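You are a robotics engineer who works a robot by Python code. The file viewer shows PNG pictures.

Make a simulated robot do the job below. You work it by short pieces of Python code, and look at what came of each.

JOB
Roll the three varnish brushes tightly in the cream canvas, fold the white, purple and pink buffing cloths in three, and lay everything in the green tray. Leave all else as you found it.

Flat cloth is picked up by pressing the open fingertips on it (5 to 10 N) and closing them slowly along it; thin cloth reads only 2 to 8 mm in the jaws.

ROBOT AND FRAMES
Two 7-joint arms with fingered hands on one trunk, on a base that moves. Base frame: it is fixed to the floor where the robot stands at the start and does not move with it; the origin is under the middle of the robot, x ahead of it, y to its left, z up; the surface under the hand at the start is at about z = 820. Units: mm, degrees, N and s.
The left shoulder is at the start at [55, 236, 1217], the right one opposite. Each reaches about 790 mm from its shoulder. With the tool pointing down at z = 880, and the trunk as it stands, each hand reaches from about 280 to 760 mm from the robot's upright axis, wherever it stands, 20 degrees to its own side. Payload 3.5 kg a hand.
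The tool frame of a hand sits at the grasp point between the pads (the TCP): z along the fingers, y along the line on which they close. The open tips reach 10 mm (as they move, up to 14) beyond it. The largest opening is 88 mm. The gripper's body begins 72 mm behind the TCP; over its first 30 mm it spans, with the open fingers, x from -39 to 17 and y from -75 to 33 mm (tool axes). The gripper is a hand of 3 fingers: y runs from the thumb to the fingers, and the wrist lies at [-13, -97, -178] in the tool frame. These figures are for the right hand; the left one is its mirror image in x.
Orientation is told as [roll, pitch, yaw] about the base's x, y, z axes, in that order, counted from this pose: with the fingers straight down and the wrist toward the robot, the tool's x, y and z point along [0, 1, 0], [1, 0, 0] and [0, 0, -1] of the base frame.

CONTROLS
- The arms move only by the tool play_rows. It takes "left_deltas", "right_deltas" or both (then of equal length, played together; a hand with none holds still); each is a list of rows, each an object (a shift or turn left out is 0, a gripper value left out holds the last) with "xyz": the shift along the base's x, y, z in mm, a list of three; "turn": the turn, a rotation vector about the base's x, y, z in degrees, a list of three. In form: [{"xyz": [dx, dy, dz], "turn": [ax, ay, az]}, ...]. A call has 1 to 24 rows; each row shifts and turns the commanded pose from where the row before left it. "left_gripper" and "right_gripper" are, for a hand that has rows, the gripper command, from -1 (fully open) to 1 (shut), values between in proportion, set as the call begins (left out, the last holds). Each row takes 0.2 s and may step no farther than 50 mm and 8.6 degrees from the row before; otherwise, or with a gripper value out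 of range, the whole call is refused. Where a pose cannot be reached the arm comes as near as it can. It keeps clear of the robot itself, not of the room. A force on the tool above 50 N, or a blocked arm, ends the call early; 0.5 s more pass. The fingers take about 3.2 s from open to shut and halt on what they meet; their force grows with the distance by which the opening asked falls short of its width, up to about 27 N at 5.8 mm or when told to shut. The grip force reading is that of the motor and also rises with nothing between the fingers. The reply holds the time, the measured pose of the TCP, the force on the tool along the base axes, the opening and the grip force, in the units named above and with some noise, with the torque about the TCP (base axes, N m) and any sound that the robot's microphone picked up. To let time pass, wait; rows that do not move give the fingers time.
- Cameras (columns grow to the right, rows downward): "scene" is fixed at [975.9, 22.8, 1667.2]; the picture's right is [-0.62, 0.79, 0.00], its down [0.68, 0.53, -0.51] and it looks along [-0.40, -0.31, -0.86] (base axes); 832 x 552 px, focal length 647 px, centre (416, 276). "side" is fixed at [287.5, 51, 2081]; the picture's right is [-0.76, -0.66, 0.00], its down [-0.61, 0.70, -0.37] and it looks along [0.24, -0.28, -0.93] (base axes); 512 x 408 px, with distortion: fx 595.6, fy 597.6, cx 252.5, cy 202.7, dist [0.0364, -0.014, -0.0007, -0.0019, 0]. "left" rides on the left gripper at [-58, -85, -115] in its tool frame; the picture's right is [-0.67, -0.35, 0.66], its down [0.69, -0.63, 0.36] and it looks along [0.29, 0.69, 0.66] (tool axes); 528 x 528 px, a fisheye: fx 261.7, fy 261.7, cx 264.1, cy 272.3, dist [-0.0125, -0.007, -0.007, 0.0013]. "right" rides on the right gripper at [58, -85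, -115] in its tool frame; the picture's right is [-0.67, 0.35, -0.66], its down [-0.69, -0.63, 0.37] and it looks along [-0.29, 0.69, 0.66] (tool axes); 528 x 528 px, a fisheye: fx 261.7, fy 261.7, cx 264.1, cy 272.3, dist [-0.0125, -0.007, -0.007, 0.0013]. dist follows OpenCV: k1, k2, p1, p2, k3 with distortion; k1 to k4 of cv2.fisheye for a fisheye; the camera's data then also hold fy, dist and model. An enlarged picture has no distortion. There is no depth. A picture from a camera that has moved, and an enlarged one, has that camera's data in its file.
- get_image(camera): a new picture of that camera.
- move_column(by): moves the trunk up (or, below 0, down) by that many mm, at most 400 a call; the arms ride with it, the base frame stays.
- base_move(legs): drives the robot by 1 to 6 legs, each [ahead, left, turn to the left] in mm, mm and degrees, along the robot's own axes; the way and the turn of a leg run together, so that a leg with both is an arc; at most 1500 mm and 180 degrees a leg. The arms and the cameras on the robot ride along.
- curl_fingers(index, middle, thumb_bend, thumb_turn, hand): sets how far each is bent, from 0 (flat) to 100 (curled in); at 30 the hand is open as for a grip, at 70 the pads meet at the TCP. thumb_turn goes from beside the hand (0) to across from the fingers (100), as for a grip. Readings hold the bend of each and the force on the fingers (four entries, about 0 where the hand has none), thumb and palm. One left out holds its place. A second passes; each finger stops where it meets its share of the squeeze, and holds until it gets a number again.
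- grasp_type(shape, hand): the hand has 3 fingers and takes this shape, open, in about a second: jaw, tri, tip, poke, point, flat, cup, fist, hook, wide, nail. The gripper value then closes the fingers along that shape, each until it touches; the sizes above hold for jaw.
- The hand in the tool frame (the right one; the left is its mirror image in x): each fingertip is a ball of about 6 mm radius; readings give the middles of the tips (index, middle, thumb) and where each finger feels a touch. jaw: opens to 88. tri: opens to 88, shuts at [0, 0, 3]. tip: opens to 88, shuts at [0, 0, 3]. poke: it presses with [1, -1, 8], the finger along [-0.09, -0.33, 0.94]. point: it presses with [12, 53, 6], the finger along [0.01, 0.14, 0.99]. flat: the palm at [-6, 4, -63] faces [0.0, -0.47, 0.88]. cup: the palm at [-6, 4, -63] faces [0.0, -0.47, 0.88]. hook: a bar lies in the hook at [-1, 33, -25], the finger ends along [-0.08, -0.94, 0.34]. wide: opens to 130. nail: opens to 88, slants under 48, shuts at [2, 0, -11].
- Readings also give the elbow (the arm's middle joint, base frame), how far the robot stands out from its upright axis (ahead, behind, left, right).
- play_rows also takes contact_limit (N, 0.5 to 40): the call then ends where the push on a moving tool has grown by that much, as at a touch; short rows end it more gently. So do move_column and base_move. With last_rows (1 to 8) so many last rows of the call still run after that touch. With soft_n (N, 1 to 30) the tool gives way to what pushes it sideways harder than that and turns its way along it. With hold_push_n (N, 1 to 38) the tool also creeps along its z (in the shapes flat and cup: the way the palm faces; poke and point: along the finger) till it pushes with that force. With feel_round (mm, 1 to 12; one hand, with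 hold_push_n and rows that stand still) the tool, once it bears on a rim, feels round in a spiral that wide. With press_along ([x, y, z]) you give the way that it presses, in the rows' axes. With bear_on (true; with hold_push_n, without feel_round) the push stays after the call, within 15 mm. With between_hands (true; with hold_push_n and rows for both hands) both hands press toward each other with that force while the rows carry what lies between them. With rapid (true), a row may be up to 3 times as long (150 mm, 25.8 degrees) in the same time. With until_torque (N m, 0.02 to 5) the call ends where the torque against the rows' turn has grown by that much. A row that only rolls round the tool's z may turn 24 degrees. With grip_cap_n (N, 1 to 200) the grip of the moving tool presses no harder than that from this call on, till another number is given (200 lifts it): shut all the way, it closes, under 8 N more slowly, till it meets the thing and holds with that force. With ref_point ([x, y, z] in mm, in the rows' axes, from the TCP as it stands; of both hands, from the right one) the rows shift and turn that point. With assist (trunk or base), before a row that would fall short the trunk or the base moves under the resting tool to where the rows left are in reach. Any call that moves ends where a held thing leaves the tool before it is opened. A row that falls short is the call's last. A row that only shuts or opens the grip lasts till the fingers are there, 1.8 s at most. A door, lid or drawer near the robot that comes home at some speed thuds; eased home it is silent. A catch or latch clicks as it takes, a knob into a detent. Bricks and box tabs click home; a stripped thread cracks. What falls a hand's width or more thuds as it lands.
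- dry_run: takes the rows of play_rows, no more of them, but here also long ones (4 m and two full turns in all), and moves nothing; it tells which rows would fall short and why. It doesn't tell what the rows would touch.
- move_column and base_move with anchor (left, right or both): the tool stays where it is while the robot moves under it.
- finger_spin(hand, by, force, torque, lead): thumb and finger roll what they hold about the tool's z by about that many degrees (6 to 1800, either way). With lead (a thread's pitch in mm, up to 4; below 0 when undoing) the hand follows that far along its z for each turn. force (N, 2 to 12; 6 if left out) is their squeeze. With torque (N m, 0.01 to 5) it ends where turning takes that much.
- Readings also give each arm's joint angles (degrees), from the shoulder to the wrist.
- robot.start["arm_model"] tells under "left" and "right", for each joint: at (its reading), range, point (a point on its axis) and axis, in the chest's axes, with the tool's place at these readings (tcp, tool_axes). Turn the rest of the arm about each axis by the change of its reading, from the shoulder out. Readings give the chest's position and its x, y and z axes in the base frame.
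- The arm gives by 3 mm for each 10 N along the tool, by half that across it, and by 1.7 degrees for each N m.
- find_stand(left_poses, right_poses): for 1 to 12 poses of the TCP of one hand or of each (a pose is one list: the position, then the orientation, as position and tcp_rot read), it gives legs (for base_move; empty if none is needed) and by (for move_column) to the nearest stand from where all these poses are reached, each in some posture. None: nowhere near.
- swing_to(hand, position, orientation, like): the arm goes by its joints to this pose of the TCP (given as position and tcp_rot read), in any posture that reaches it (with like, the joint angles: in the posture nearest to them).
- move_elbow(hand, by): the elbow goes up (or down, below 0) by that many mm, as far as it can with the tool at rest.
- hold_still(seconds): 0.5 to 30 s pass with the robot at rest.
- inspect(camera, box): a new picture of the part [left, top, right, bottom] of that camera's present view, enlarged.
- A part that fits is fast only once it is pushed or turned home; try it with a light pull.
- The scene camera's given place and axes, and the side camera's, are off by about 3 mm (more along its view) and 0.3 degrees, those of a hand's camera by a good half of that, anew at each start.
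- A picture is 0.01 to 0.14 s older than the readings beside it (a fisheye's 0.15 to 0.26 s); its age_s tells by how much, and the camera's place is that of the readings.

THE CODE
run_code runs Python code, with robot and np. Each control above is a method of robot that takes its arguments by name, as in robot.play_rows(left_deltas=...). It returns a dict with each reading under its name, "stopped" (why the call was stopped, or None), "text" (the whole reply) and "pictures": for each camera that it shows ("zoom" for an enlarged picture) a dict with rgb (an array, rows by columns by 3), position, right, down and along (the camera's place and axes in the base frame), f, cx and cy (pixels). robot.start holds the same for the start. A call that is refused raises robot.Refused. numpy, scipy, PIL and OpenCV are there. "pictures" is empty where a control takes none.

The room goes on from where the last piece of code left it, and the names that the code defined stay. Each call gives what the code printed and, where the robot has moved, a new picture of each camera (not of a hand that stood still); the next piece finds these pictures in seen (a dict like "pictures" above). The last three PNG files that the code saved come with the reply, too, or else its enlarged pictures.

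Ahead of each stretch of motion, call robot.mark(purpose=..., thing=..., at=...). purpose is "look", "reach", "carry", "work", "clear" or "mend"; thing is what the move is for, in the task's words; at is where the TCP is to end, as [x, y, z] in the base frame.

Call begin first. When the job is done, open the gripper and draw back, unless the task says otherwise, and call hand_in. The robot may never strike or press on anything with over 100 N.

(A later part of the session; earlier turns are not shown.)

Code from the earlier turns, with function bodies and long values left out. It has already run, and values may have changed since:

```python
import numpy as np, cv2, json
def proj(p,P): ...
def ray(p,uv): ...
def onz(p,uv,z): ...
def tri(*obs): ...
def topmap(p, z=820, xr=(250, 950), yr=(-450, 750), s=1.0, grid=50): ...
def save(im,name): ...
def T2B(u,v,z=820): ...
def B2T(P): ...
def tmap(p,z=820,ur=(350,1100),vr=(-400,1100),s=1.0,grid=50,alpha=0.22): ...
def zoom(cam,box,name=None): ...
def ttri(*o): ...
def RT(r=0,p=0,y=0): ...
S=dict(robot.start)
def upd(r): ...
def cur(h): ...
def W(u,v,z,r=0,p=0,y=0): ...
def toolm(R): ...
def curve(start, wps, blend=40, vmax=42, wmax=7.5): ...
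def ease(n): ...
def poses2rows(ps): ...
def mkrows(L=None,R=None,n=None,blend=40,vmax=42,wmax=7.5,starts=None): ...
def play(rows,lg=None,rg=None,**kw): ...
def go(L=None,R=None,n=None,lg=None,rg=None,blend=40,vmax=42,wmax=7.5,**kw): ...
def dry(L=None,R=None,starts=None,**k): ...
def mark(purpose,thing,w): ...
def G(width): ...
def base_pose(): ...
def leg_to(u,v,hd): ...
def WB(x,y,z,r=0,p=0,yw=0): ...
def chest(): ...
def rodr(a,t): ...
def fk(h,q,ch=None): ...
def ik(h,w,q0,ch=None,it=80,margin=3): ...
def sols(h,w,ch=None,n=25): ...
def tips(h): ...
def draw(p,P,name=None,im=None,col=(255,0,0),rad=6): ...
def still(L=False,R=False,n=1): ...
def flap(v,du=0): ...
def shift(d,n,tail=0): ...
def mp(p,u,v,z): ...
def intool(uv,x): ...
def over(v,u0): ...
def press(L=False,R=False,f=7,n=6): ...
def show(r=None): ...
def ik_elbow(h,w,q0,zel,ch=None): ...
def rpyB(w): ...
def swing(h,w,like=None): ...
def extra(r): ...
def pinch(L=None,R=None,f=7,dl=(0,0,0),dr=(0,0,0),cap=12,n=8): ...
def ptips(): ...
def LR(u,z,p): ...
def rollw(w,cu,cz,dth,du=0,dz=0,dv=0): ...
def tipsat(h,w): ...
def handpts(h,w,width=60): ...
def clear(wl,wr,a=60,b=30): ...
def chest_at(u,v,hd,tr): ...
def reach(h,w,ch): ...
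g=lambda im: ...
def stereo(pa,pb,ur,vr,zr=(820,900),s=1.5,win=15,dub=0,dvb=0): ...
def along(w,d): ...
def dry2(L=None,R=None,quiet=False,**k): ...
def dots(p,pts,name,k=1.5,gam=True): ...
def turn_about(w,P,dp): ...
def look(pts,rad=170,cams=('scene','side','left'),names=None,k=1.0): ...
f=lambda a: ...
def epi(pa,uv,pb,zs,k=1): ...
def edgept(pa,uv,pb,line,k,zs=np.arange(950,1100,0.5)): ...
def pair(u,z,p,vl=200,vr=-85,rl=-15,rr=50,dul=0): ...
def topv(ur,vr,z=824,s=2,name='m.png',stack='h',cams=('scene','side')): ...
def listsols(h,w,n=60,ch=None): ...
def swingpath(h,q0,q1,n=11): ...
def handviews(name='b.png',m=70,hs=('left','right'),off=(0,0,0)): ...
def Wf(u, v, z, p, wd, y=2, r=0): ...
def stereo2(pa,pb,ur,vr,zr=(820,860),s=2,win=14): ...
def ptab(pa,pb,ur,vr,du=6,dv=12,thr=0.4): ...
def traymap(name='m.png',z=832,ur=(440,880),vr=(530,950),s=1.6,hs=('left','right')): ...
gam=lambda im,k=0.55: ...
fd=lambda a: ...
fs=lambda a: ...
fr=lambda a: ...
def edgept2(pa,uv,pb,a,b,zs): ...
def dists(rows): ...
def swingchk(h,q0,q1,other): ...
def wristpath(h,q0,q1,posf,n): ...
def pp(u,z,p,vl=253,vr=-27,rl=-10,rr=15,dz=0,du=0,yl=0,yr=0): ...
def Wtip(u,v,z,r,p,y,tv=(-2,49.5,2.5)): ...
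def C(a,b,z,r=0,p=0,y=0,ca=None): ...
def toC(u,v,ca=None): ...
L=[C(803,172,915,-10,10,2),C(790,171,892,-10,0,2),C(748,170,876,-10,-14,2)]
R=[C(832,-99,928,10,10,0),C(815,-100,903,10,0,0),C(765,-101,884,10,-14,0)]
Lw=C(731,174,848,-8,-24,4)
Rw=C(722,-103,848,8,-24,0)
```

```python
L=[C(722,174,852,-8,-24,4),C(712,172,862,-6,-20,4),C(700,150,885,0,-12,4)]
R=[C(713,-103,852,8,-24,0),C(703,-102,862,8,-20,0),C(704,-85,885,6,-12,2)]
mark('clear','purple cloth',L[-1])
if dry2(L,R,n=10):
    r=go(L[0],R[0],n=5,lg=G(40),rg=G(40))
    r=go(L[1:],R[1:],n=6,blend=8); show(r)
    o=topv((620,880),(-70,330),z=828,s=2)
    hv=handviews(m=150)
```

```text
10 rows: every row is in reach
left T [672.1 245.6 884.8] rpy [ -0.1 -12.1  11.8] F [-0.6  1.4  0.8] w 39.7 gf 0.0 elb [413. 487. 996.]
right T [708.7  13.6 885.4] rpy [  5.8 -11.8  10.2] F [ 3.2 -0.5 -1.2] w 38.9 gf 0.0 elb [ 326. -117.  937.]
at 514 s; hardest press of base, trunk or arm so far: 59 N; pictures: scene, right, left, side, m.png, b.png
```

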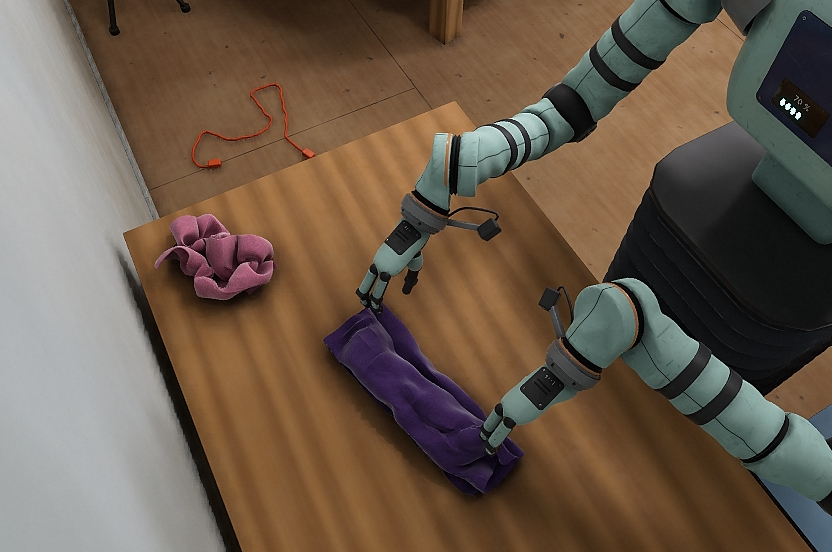

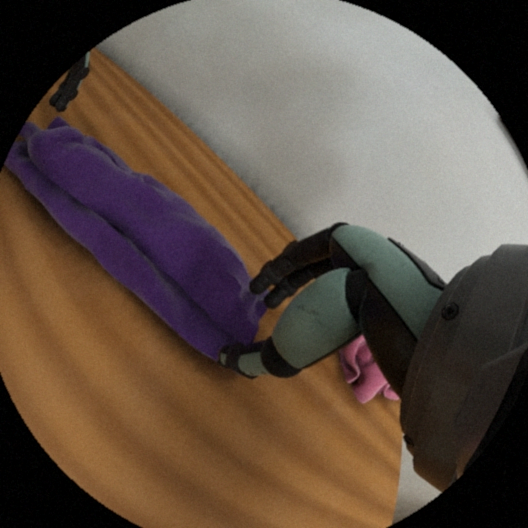

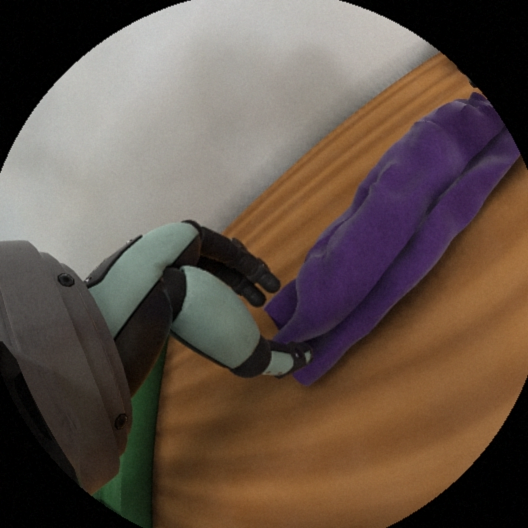

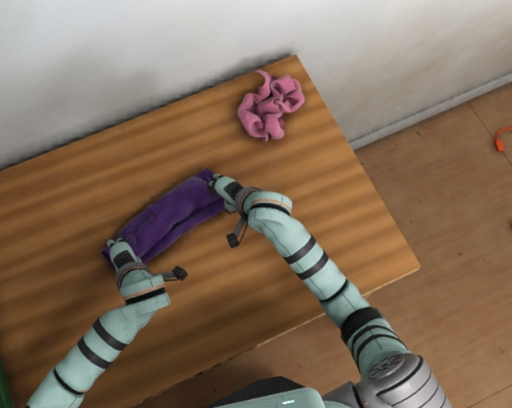

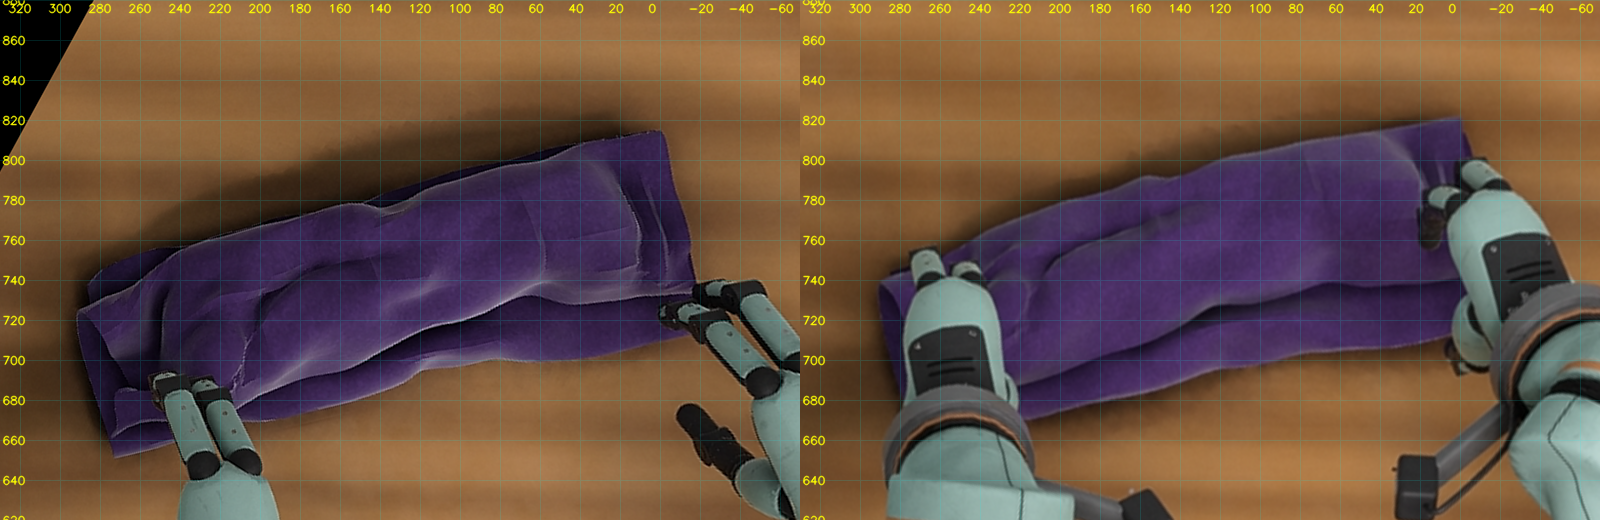

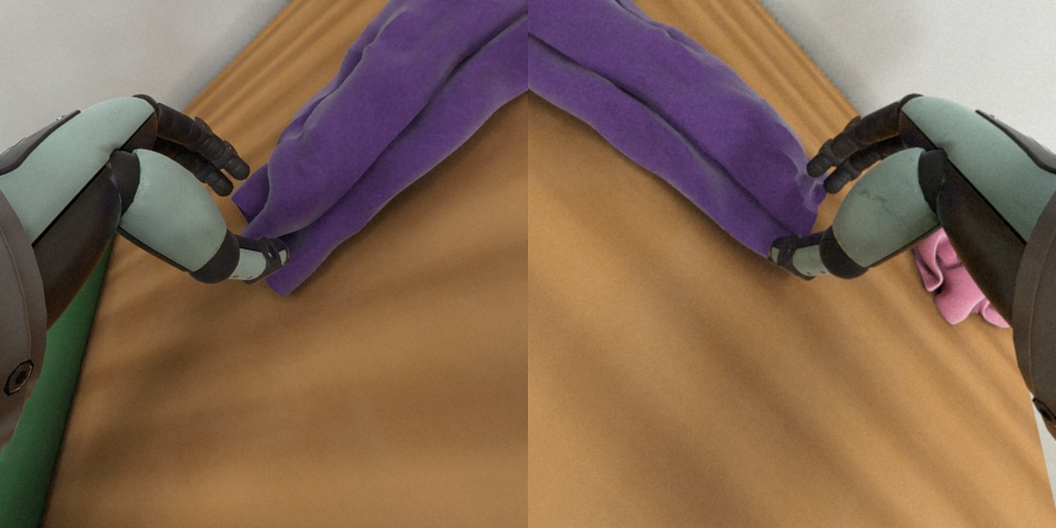

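```python
def body_gap(h,q,ch):
    p,T,pts,_=fk(h,q,ch); c,Cm=ch
    P=[pts[2]*(1-t)+pts[3]*t for t in np.linspace(0.3,1,6)]+[pts[3]*(1-t)+pts[5]*t for t in np.linspace(0,1,8)]
    loc=np.array([Cm.T@(x-c) for x in P]); return loc
for tr in (0,-60,-125):
    ch=chest_at(148,172,25,tr)
    print('trunk',tr)
    for u,z in ((655,912),(567,840),(555,912),(475,845)):
        wl=W(u,853,z,7,-24,15); wr=W(u,623,z,18,-24,16)
        print(' ',u,z,'reach L',round(reach('left',wl,ch)),'R',round(reach('right',wr,ch)), 'wrist R',B2T(wr[0]+toolm(wr[1])@np.array([-13,-97,-178])).round(),'wrist L',B2T(wl[0]+toolm(wl[1])@np.array([13,-97,-178])).round())
print(robot.find_stand(left_poses=[list(w[0])+rpyB(w) for w in (W(655,853,912,7,-24,15),W(567,853,840,7,-24,15))],right_poses=[list(w[0])+rpyB(w) for w in (W(655,623,912,18,-24,16),W(567,623,840,18,-24,16))])['text'])
```

```text
trunk 0
  655 912 reach L 591 R 611 wrist R [ 524.  515. 1024.] wrist L [ 502.  803. 1035.]
  567 840 reach L 563 R 612 wrist R [436. 515. 952.] wrist L [414. 803. 963.]
  555 912 reach L 527 R 582 wrist R [ 424.  515. 1024.] wrist L [ 402.  803. 1035.]
  475 845 reach L 514 R 596 wrist R [344. 515. 957.] wrist L [322. 803. 968.]
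trunk -60
  655 912 reach L 551 R 576 wrist R [ 524.  515. 1024.] wrist L [ 502.  803. 1035.]
  567 840 reach L 515 R 572 wrist R [436. 515. 952.] wrist L [414. 803. 963.]
  555 912 reach L 487 R 549 wrist R [ 424.  515. 1024.] wrist L [ 402.  803. 1035.]
  475 845 reach L 467 R 559 wrist R [344. 515. 957.] wrist L [322. 803. 968.]
trunk -125
  655 912 reach L 516 R 546 wrist R [ 524.  515. 1024.] wrist L [ 502.  803. 1035.]
  567 840 reach L 471 R 536 wrist R [436. 515. 952.] wrist L [414. 803. 963.]
  555 912 reach L 453 R 522 wrist R [ 424.  515. 1024.] wrist L [ 402.  803. 1035.]
  475 845 reach L 424 R 527 wrist R [344. 515. 957.] wrist L [322. 803. 968.]
legs: [[0.0, 0.0, 30.0]]
by: -200.0
at 514 s; hardest press of base, trunk or arm so far: 59 N; pictures: scene, side
```

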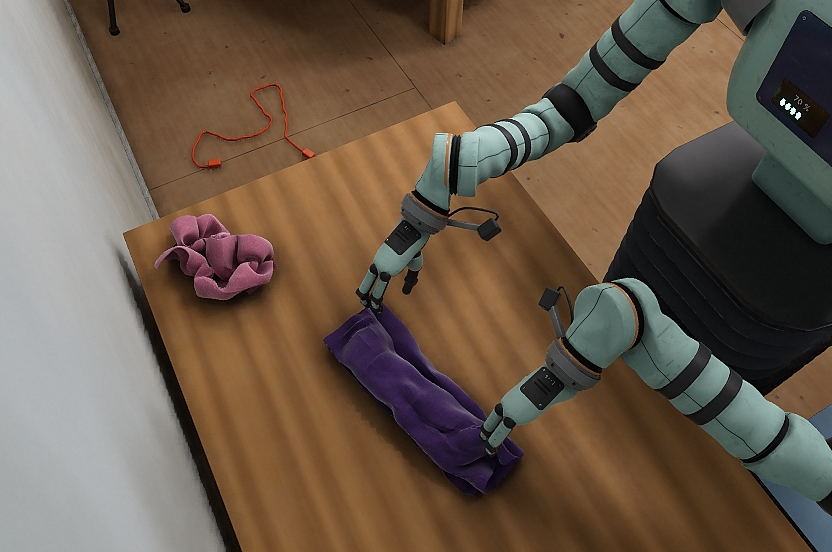

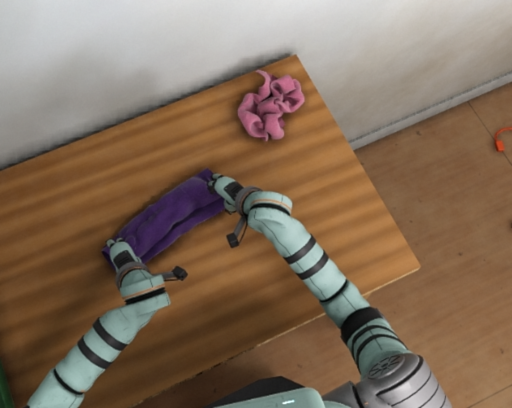

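```python
Lw=W(676,238,834,0,-5,22); Rw=W(722,27,834,1,-4,22)
Lp=W(674,238,868,0,-7,21); Rp=W(719,25,868,2,-6,21)
print(clear(Lw,Rw,40,50))
mark('reach','purple cloth',Lw)
if dry2([Lp,Lw],[Rp,Rw],n=7):
    r=go([Lp,Lw],[Rp,Rw],n=7,rg=G(50),grip_cap_n=12,blend=15)
    r=press(True,True,f=6,n=4); show(r); ptips()
    handviews(m=100)
    o=topv((620,880),(-70,330),z=828,s=2,cams=('scene',))
```

```text
(60.8, 7, 7)
7 rows: every row is in reach
left T [676.2 237.6 832.6] rpy [ 0.1 -4.7 22.2] F [ 0.7 -0.   7.1] w 39.1 gf 0.1 elb [412. 448. 987.]
right T [722.7  27.  830.3] rpy [ 1.2 -3.8 22. ] F [ 1.6 -0.4  7.8] w 48.7 gf 0.0 elb [ 358. -117.  955.]
left [[702.5, 242.2, 831.4], [697.3, 255.6, 831.5], [652.9, 227.8, 827.9]]
right [[748.6, 43.1, 829.5], [753.9, 28.8, 828.5], [692.8, 15.0, 826.0]]
at 517 s; hardest press of base, trunk or arm so far: 59 N; pictures: scene, right, left, side, b.png, m.png
```

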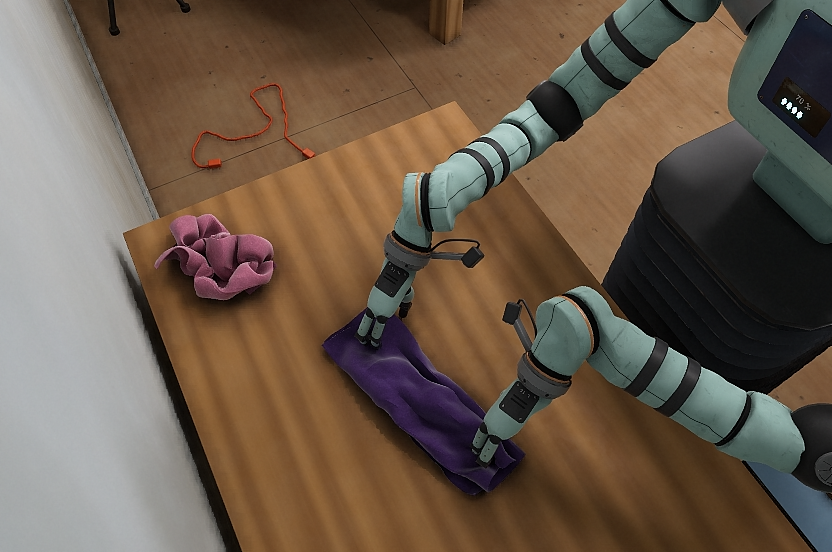

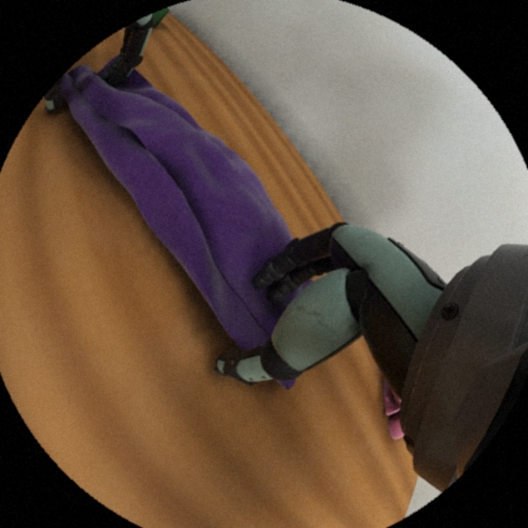

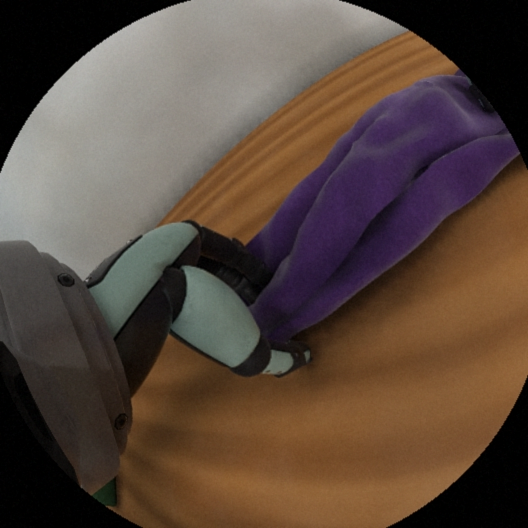

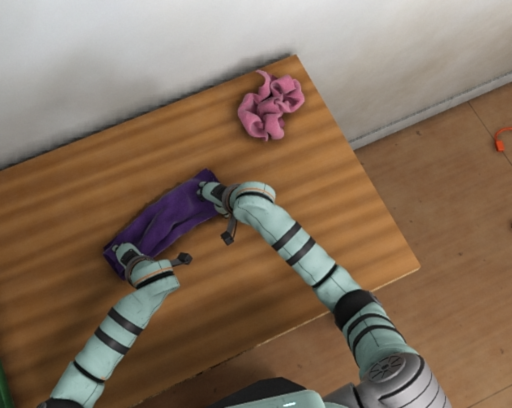

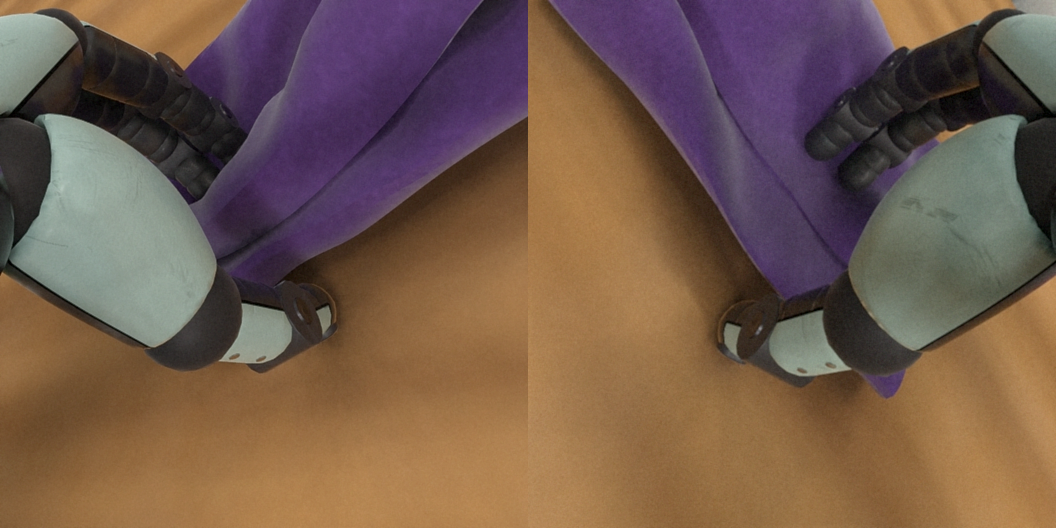

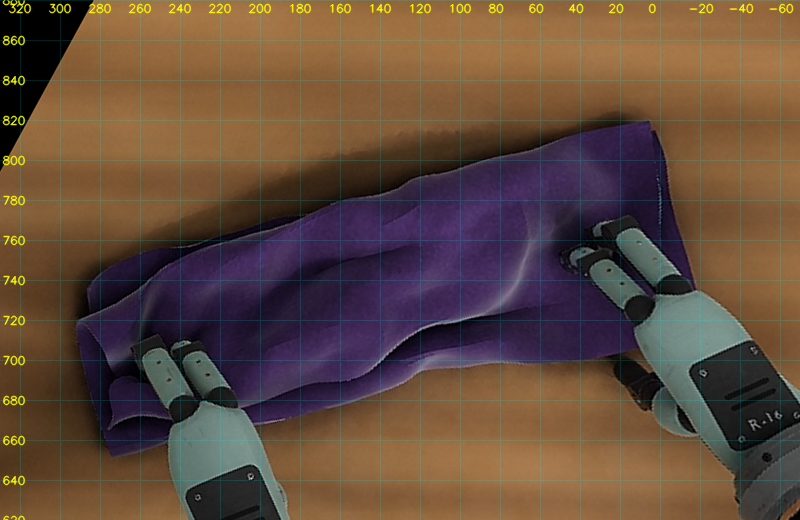

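```python
d=np.array([np.cos(np.radians(22)),np.sin(np.radians(22)),0])
r=play({'left_deltas':shift(tuple(T2B(*(8*d))),6,4),'right_deltas':shift(tuple(T2B(*(12*d))),7,3)},lg=1,rg=1,hold_push_n=6); show(r); ptips()
l0=B2T(cur('left')[0]); r0=B2T(cur('right')[0])
L=[W(l0[0]+18,l0[1]+4,875,0,-8,22),W(l0[0]+35,l0[1]+8,950,3,-12,22)]
R=[W(r0[0]+18,r0[1]+4,875,3,-8,22),W(r0[0]+35,r0[1]+8,950,10,-12,22)]
mark('carry','purple cloth',L[-1])
r=go(L,R,n=8); show(r)
o=look([(720,250,950),(770,30,950),(720,250,860),(770,30,860)],rad=60,cams=('scene','side'))
pl=robot.get_image(camera='left')['pictures']['left']; pr=robot.get_image(camera='right')['pictures']['right']
save(np.hstack([g(pl['rgb']),g(pr['rgb'])]),'c.png')
```

```text
left T [683.1 241.6 832.3] rpy [ 0.3 -4.9 22.2] F [-2.3 -0.4  5.5] w 0.0 gf 11.5 elb [415. 449. 989.]
right T [733.7  32.7 830.8] rpy [ 1.  -4.2 22. ] F [2.  1.7 4.4] w 0.8 gf 12.1 elb [ 367. -111.  960.]
left [[684.7, 235.6, 830.1], [683.7, 251.1, 829.2], [671.9, 238.5, 828.2]]
right [[728.2, 36.9, 828.9], [739.8, 25.9, 827.3], [718.4, 27.5, 826.8]]
left T [719.2 249.4 948.6] rpy [  3.  -12.2  21.9] F [0.5 1.4 0.9] w 0.0 gf 11.9 elb [ 443.  434. 1019.]
right T [768.8  39.9 947.1] rpy [ 10.1 -11.8  21.7] F [ 4.6 -1.2 -1.6] w 0.0 gf 12.3 elb [ 404. -120.  991.]
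at 523 s; hardest press of base, trunk or arm so far: 59 N; pictures: scene, right, left, side, k_scene.png, k_side.png, c.png
```

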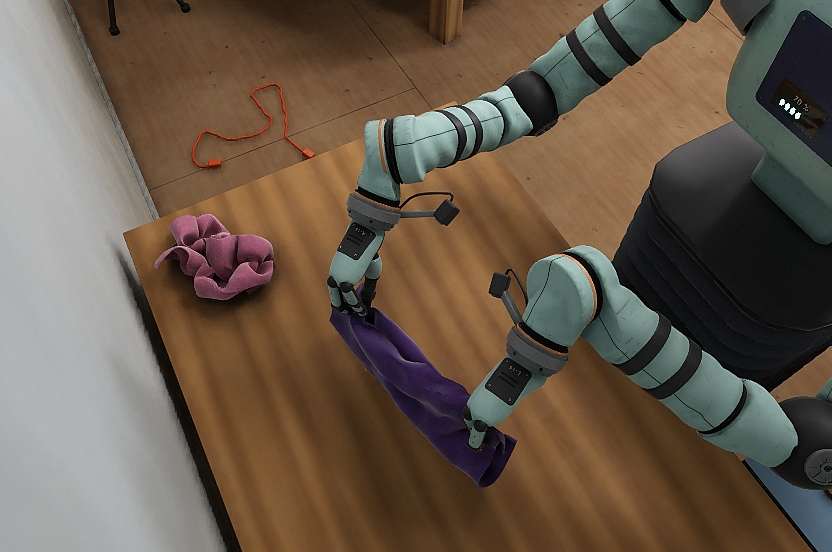

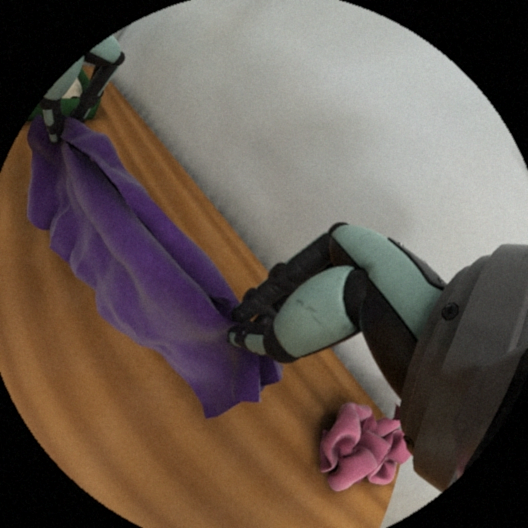

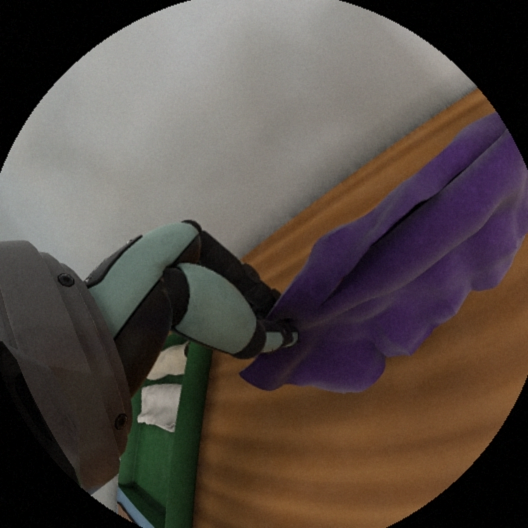

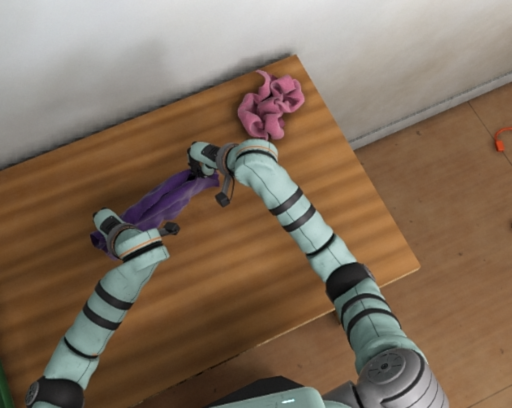

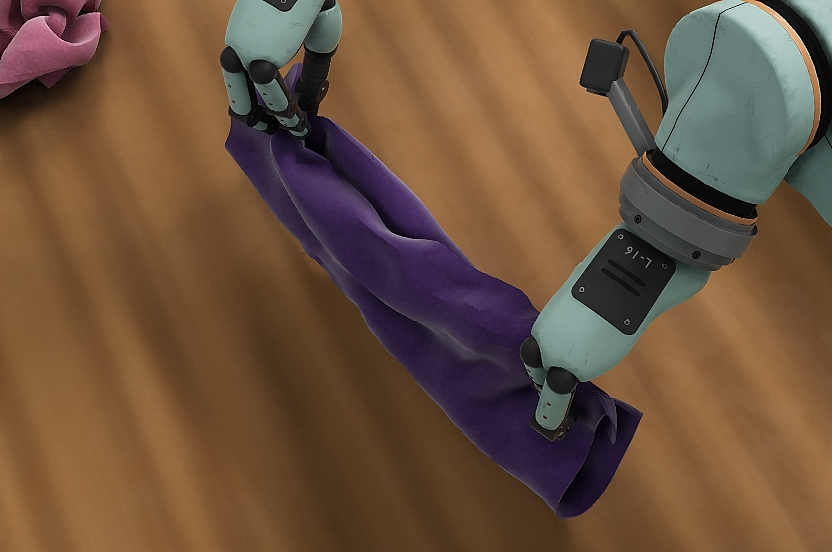

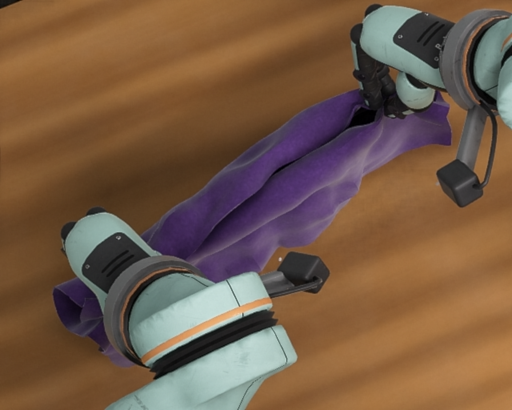

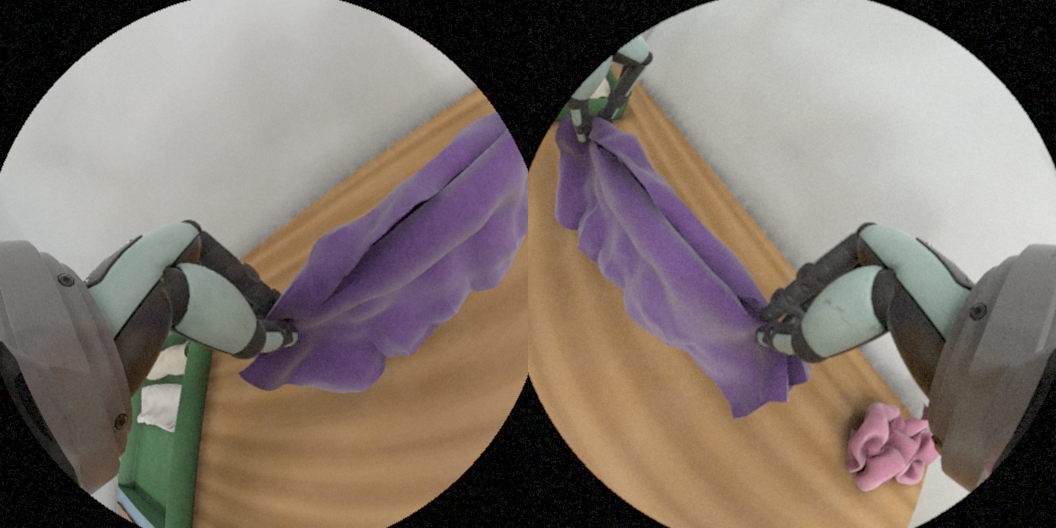

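```python
print('A right bottom',ttri((o['side'],(450,143)),(pr,(210,417))))
print('A left bottom',ttri((pl,(378,385)),(pr,(32,222))))
Lw=W(700,262,1035,5,-16,16); Rw=W(738,50,1035,16,-16,16)
mark('carry','purple cloth',W(660,830,1030))
r=go(Lw,Rw,n=5); show(r)
r=upd(robot.base_move(legs=[leg_to(148,172,25)])); print(extra(r),r['stopped'],base_pose()); show(r)
print(S['left_joint angles'],S['right_joint angles'])
```

```text
A right bottom (array([756.2,   0. , 853.1]), [1.8, 1.8])
A left bottom (array([693.5, 232.2, 861.3]), [2.6, 2.6])
left T [ 699.5  261.5 1034.9] rpy [  4.9 -15.7  16.4] F [-0.9 -0.3  0.6] w 0.0 gf 12.7 elb [ 447.  430. 1023.]
right T [ 738.5   49.7 1035. ] rpy [ 16.1 -16.   16.1] F [ 3.4  0.6 -1.5] w 0.0 gf 11.8 elb [ 406. -127.  995.]
[] None (np.float64(152.15170530797238), np.float64(170.1181606174835), np.float64(24.799999999999997))
left T [ 609.5  466.1 1034.4] rpy [  5.  -15.6  40.6] F [-0.9  0.7  1.1] w 0.0 gf 12.4 elb [ 308.  515. 1024.]
right T [ 733.1  289.5 1034.4] rpy [ 16.1 -16.   40.9] F [ 4.   1.5 -2.4] w 0.0 gf 12.2 elb [505. -10. 995.]
[52.5, 12.1, -33.1, 104.0, 44.9, -141.8, 106.7] [40.6, 20.0, -3.7, 101.9, 64.3, -93.3, 41.2]
at 526 s; hardest press of base, trunk or arm so far: 59 N; pictures: scene, right, left, side
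```

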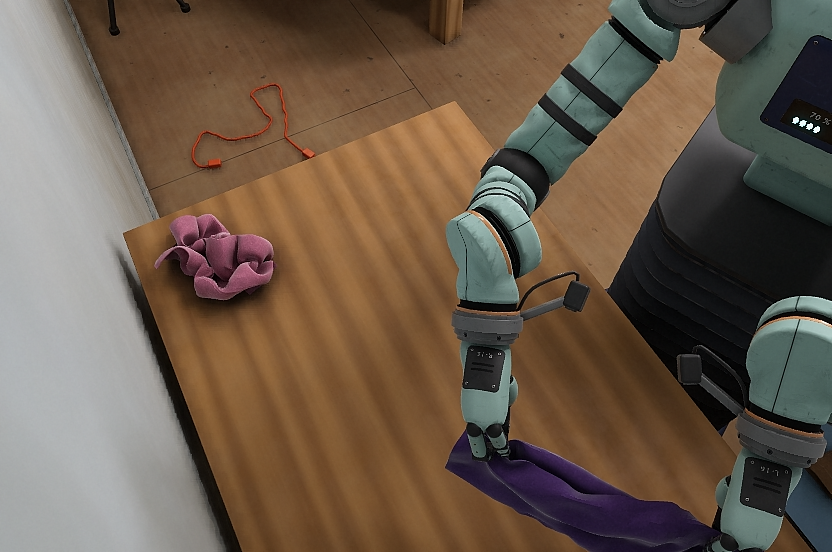

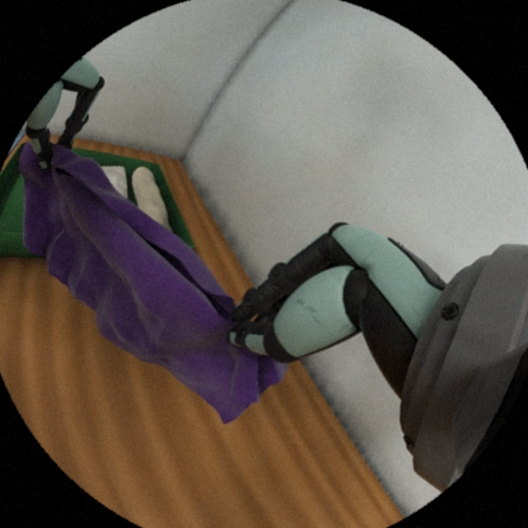

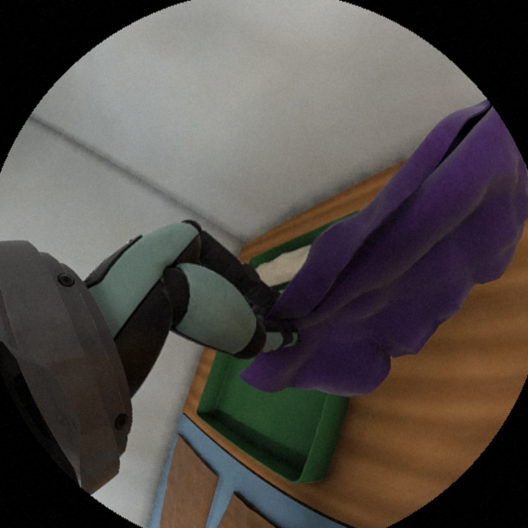

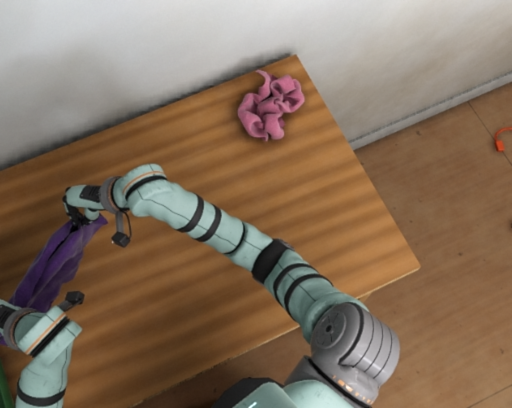

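```python
mark('carry','purple cloth',W(632,832,1060))
r=upd(robot.move_elbow(hand='right',by=150)); print(extra(r))
r=upd(robot.move_elbow(hand='left',by=100)); print(extra(r)); show(r)
def LRp(u,vc,z,ang,rl=7,rr=18,p=-22,yl=12,yr=16,sp=214,dzr=0):
    a=np.radians(ang); d=np.array([-np.sin(a),np.cos(a)])*sp/2
    return W(u+d[0],vc+d[1],z,rl,p,yl+ang),W(u-d[0],vc-d[1],z+dzr,rr,p,yr+ang)
wp=[LRp(660,550,1055,18,p=-19,yl=9,yr=11),LRp(630,724,1065,1)]
L=[w[0] for w in wp]; R=[w[1] for w in wp]
if dry2(L,R,n=14):
    r=go(L,R,n=14); show(r); print(S['left_joint angles'],S['right_joint angles'])
```

```text
[]
[]
left T [ 609.6  465.6 1034.1] rpy [  5.  -15.7  40.5] F [-1.5 -0.1  1. ] w 0.0 gf 12.0 elb [ 324.  590. 1124.]
right T [ 732.7  289.  1034.6] rpy [ 16.2 -15.9  40.7] F [0.6 1.1 0. ] w 0.0 gf 11.5 elb [ 572. -120. 1140.]
14 rows: every row is in reach
left T [ 627.5  832.3 1064.9] rpy [  6.8 -22.2  13.3] F [-1.5 -0.3  0.9] w 0.0 gf 11.8 elb [ 202.  692. 1186.]
right T [ 631.4  618.1 1065.4] rpy [ 17.9 -22.   17.2] F [ 1.9  1.6 -3.2] w 0.0 gf 12.3 elb [ 478.  219. 1180.]
[66.1, 63.3, -51.0, 63.1, 81.3, -39.3, 14.8] [91.6, -5.8, -61.8, 44.9, 38.5, -74.2, 110.1]
at 533 s; hardest press of base, trunk or arm so far: 59 N; pictures: scene, right, left, side
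```

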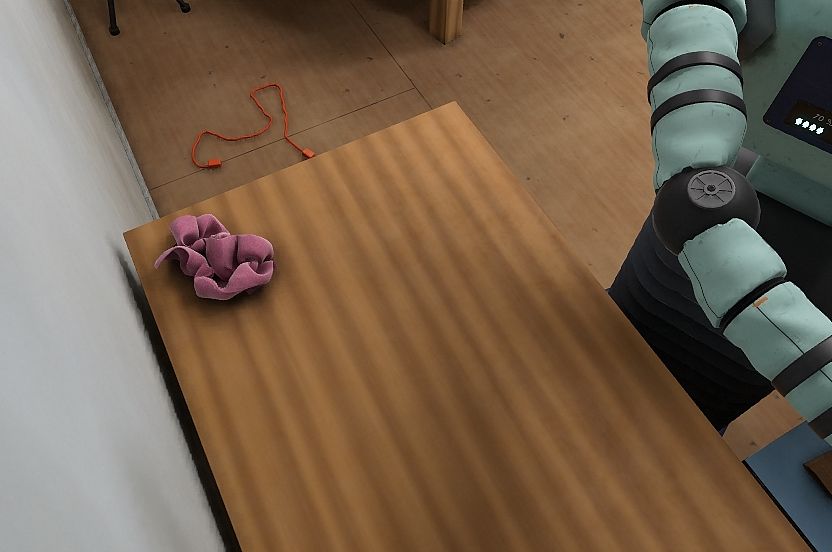

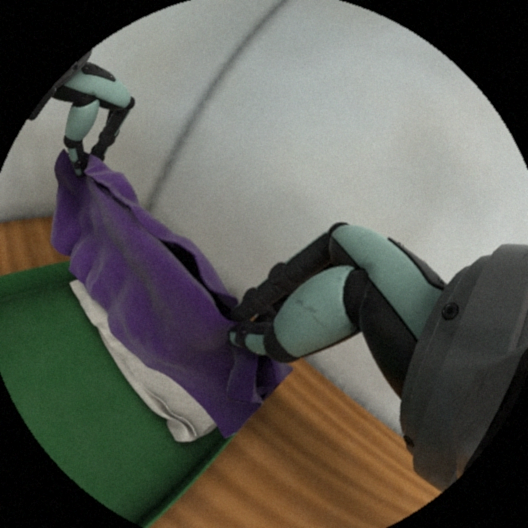

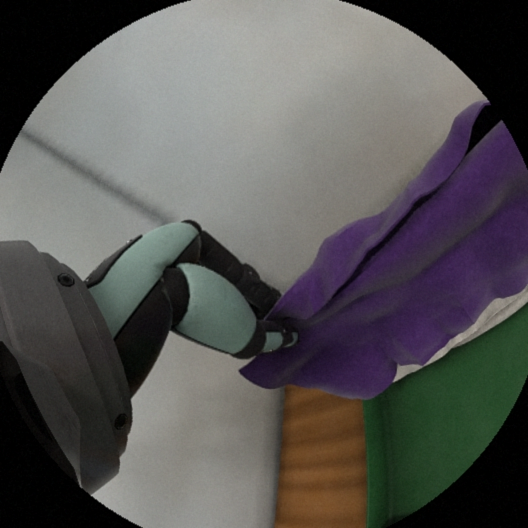

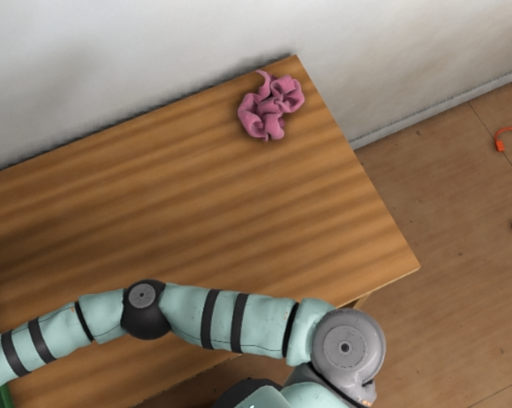

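```python
mark('carry','purple cloth',W(628,832,975))
r=upd(robot.move_column(by=-90)); print(extra(r),r['stopped']); show(r)
tm=traymap(z=828)
pl,pr=tm['left'],tm['right']
save(cv2.resize(np.hstack([g(pl['rgb']),g(pr['rgb'])]),None,fx=1.5,fy=1.5,interpolation=cv2.INTER_CUBIC),'c.png')
```

```text
[] None
left T [625.7 830.9 977.1] rpy [  7.  -22.   13.2] F [-1.1 -2.   1.3] w 0.0 gf 12.2 elb [ 199.  711. 1061.]
right T [630.6 617.  977.5] rpy [ 17.8 -22.   17.2] F [ 0.7  1.6 -1.4] w 0.0 gf 12.3 elb [ 529.  219. 1112.]
at 536 s; hardest press of base, trunk or arm so far: 59 N; pictures: scene, right, left, side, m.png, c.png
```

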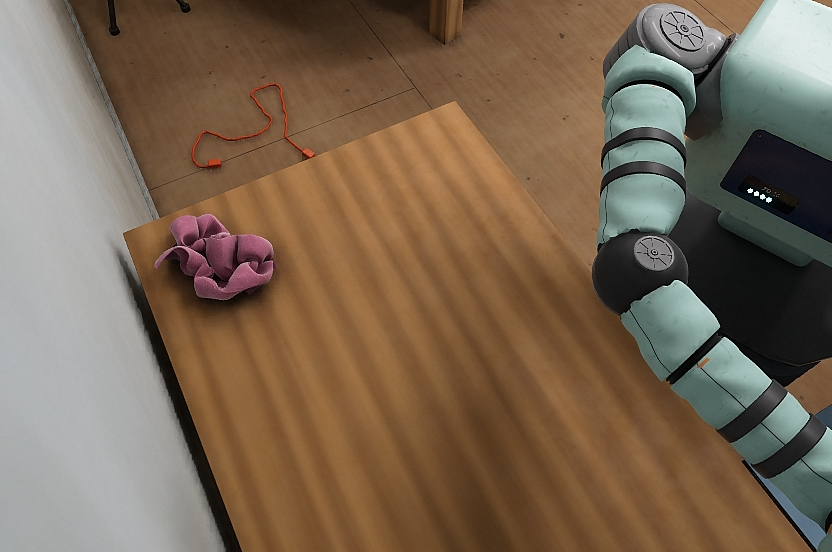

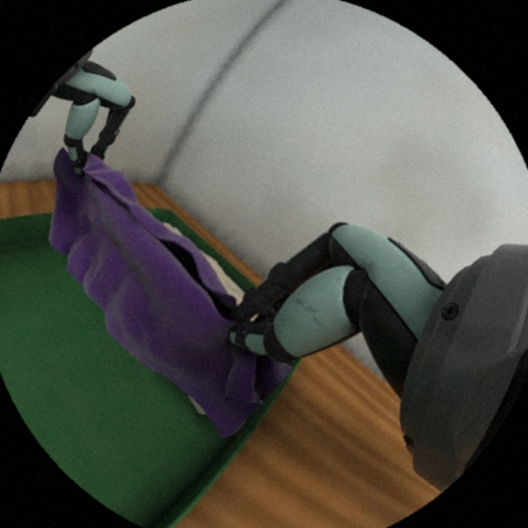

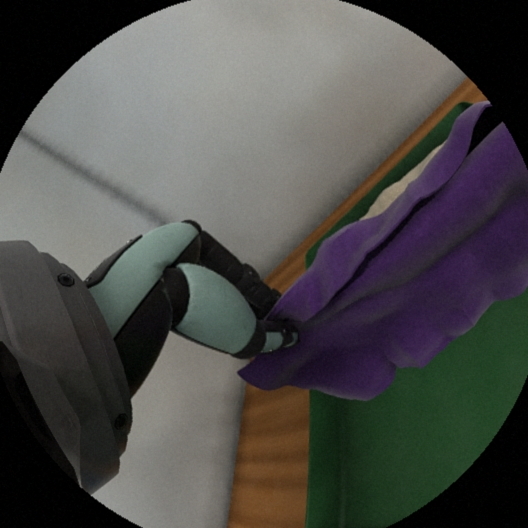

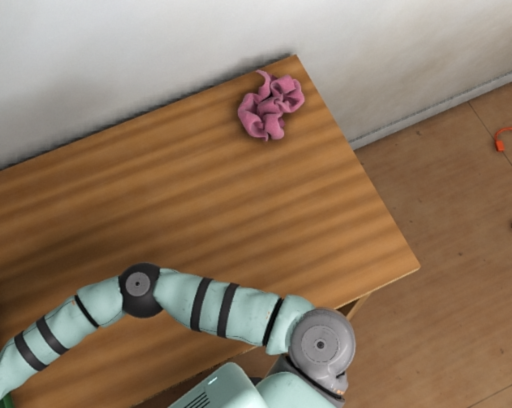

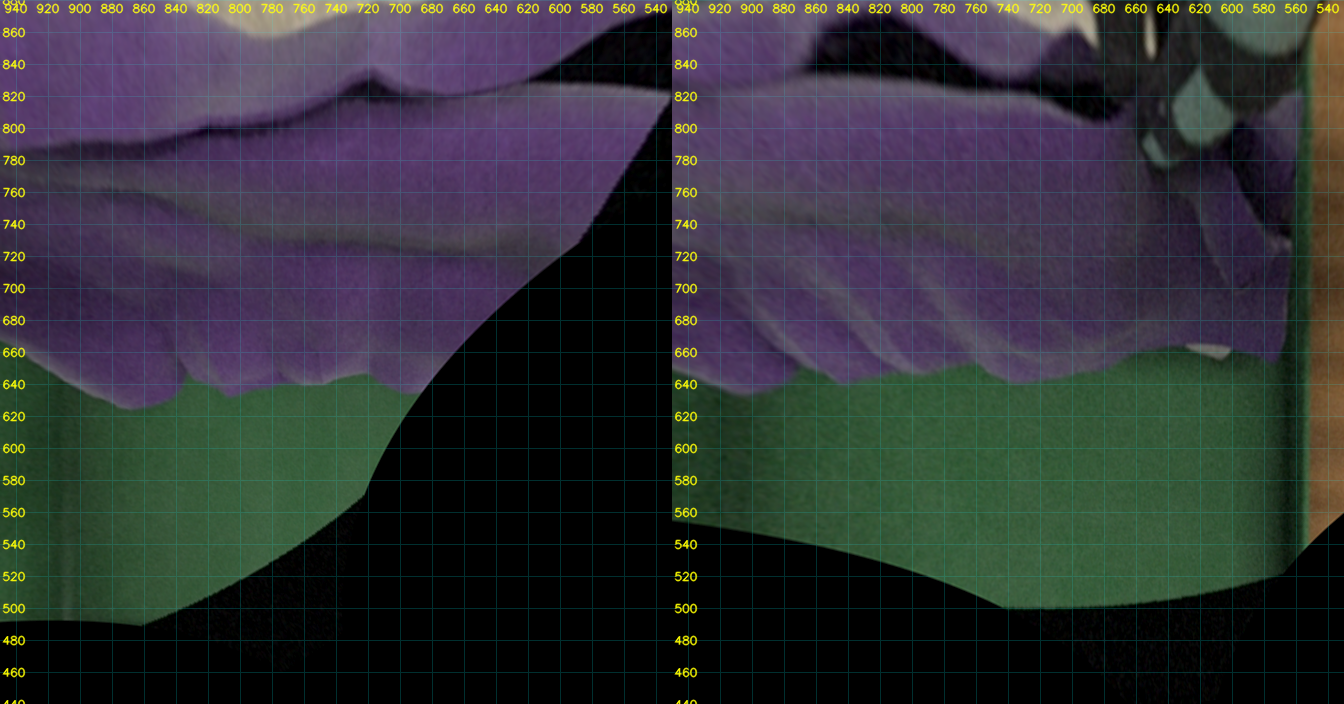

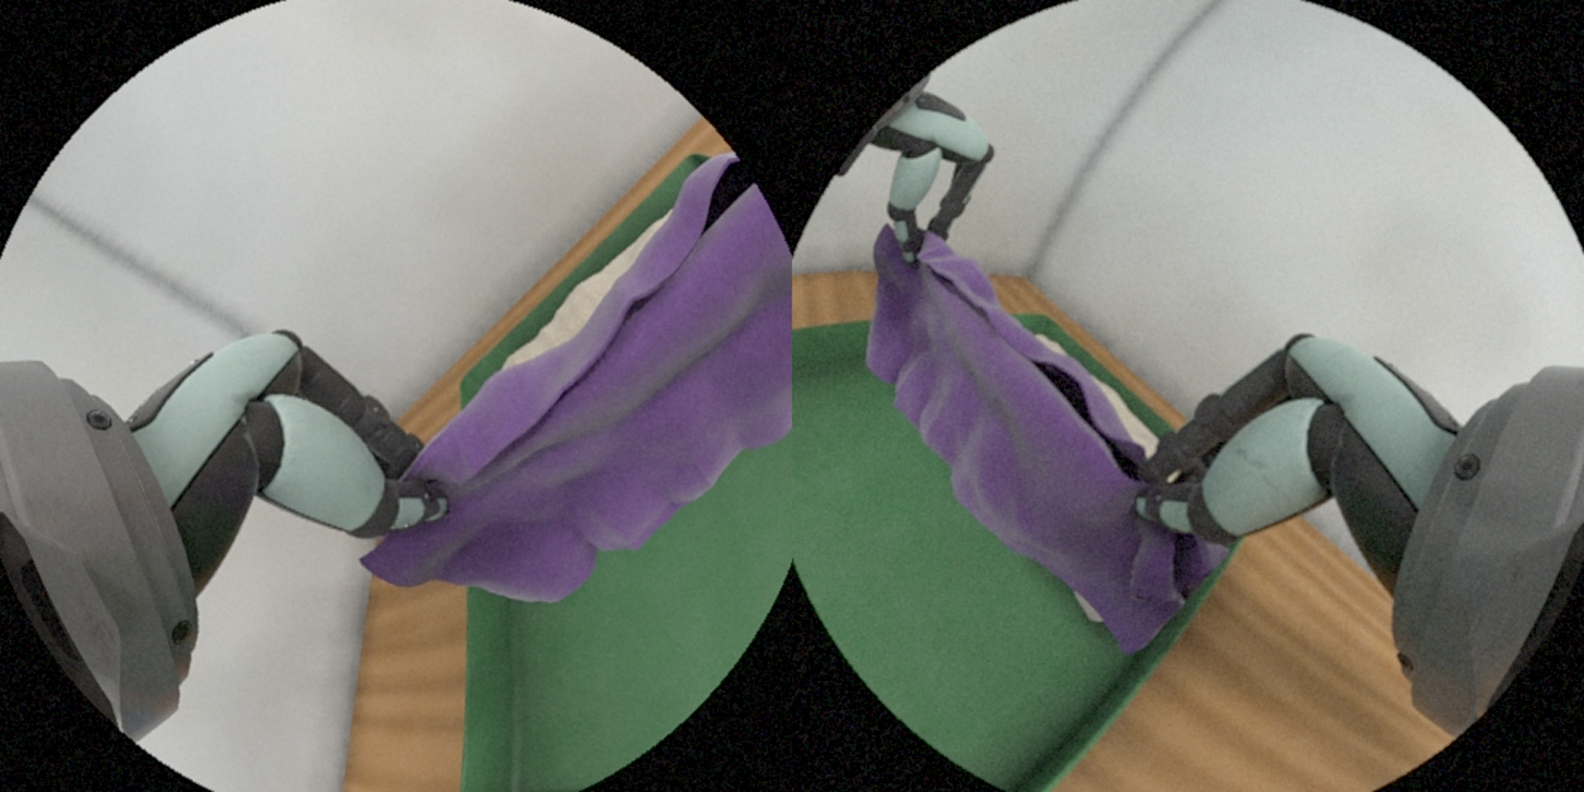

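```python
wp=[LRp(700,729,950,1,p=-22),LRp(702,729,922,1,p=-22,dzr=3),LRp(640,729,905,1,p=-24,dzr=3),LRp(600,729,882,1,p=-25,dzr=2),LRp(571,729,846,1,p=-26)]
L=[w[0] for w in wp]; R=[w[1] for w in wp]
ok=dry2(L,R,n=22,blend=15)
if ok:
    mark('carry','purple cloth',L[-1])
    r=go(L[:2],R[:2],n=7,blend=15); show(r)
    if not r['stopped']:
        r=go(L[2:],R[2:],n=14,blend=15); show(r)
    tm=traymap(z=835)
```

```text
22 rows: every row is in reach
left T [701.7 837.  920.2] rpy [  7.  -21.9  12.6] F [-0.4 -0.1  0.6] w 0.0 gf 12.0 elb [ 287.  668. 1043.]
right T [704.7 623.6 923.2] rpy [ 17.8 -22.   17.1] F [ 0.3  1.3 -2.9] w 0.0 gf 11.6 elb [ 503.  237. 1091.]
left T [569.2 835.4 845.8] rpy [  6.8 -25.8  13.5] F [-1.   0.5  1.8] w 0.0 gf 11.7 elb [136. 702. 996.]
right T [572.5 621.7 845.6] rpy [ 18.3 -25.8  16.7] F [ 1.5  0.1 -1.7] w 0.0 gf 11.7 elb [ 486.  239. 1044.]
at 543 s; hardest press of base, trunk or arm so far: 59 N; pictures: scene, right, left, side, m.png
```

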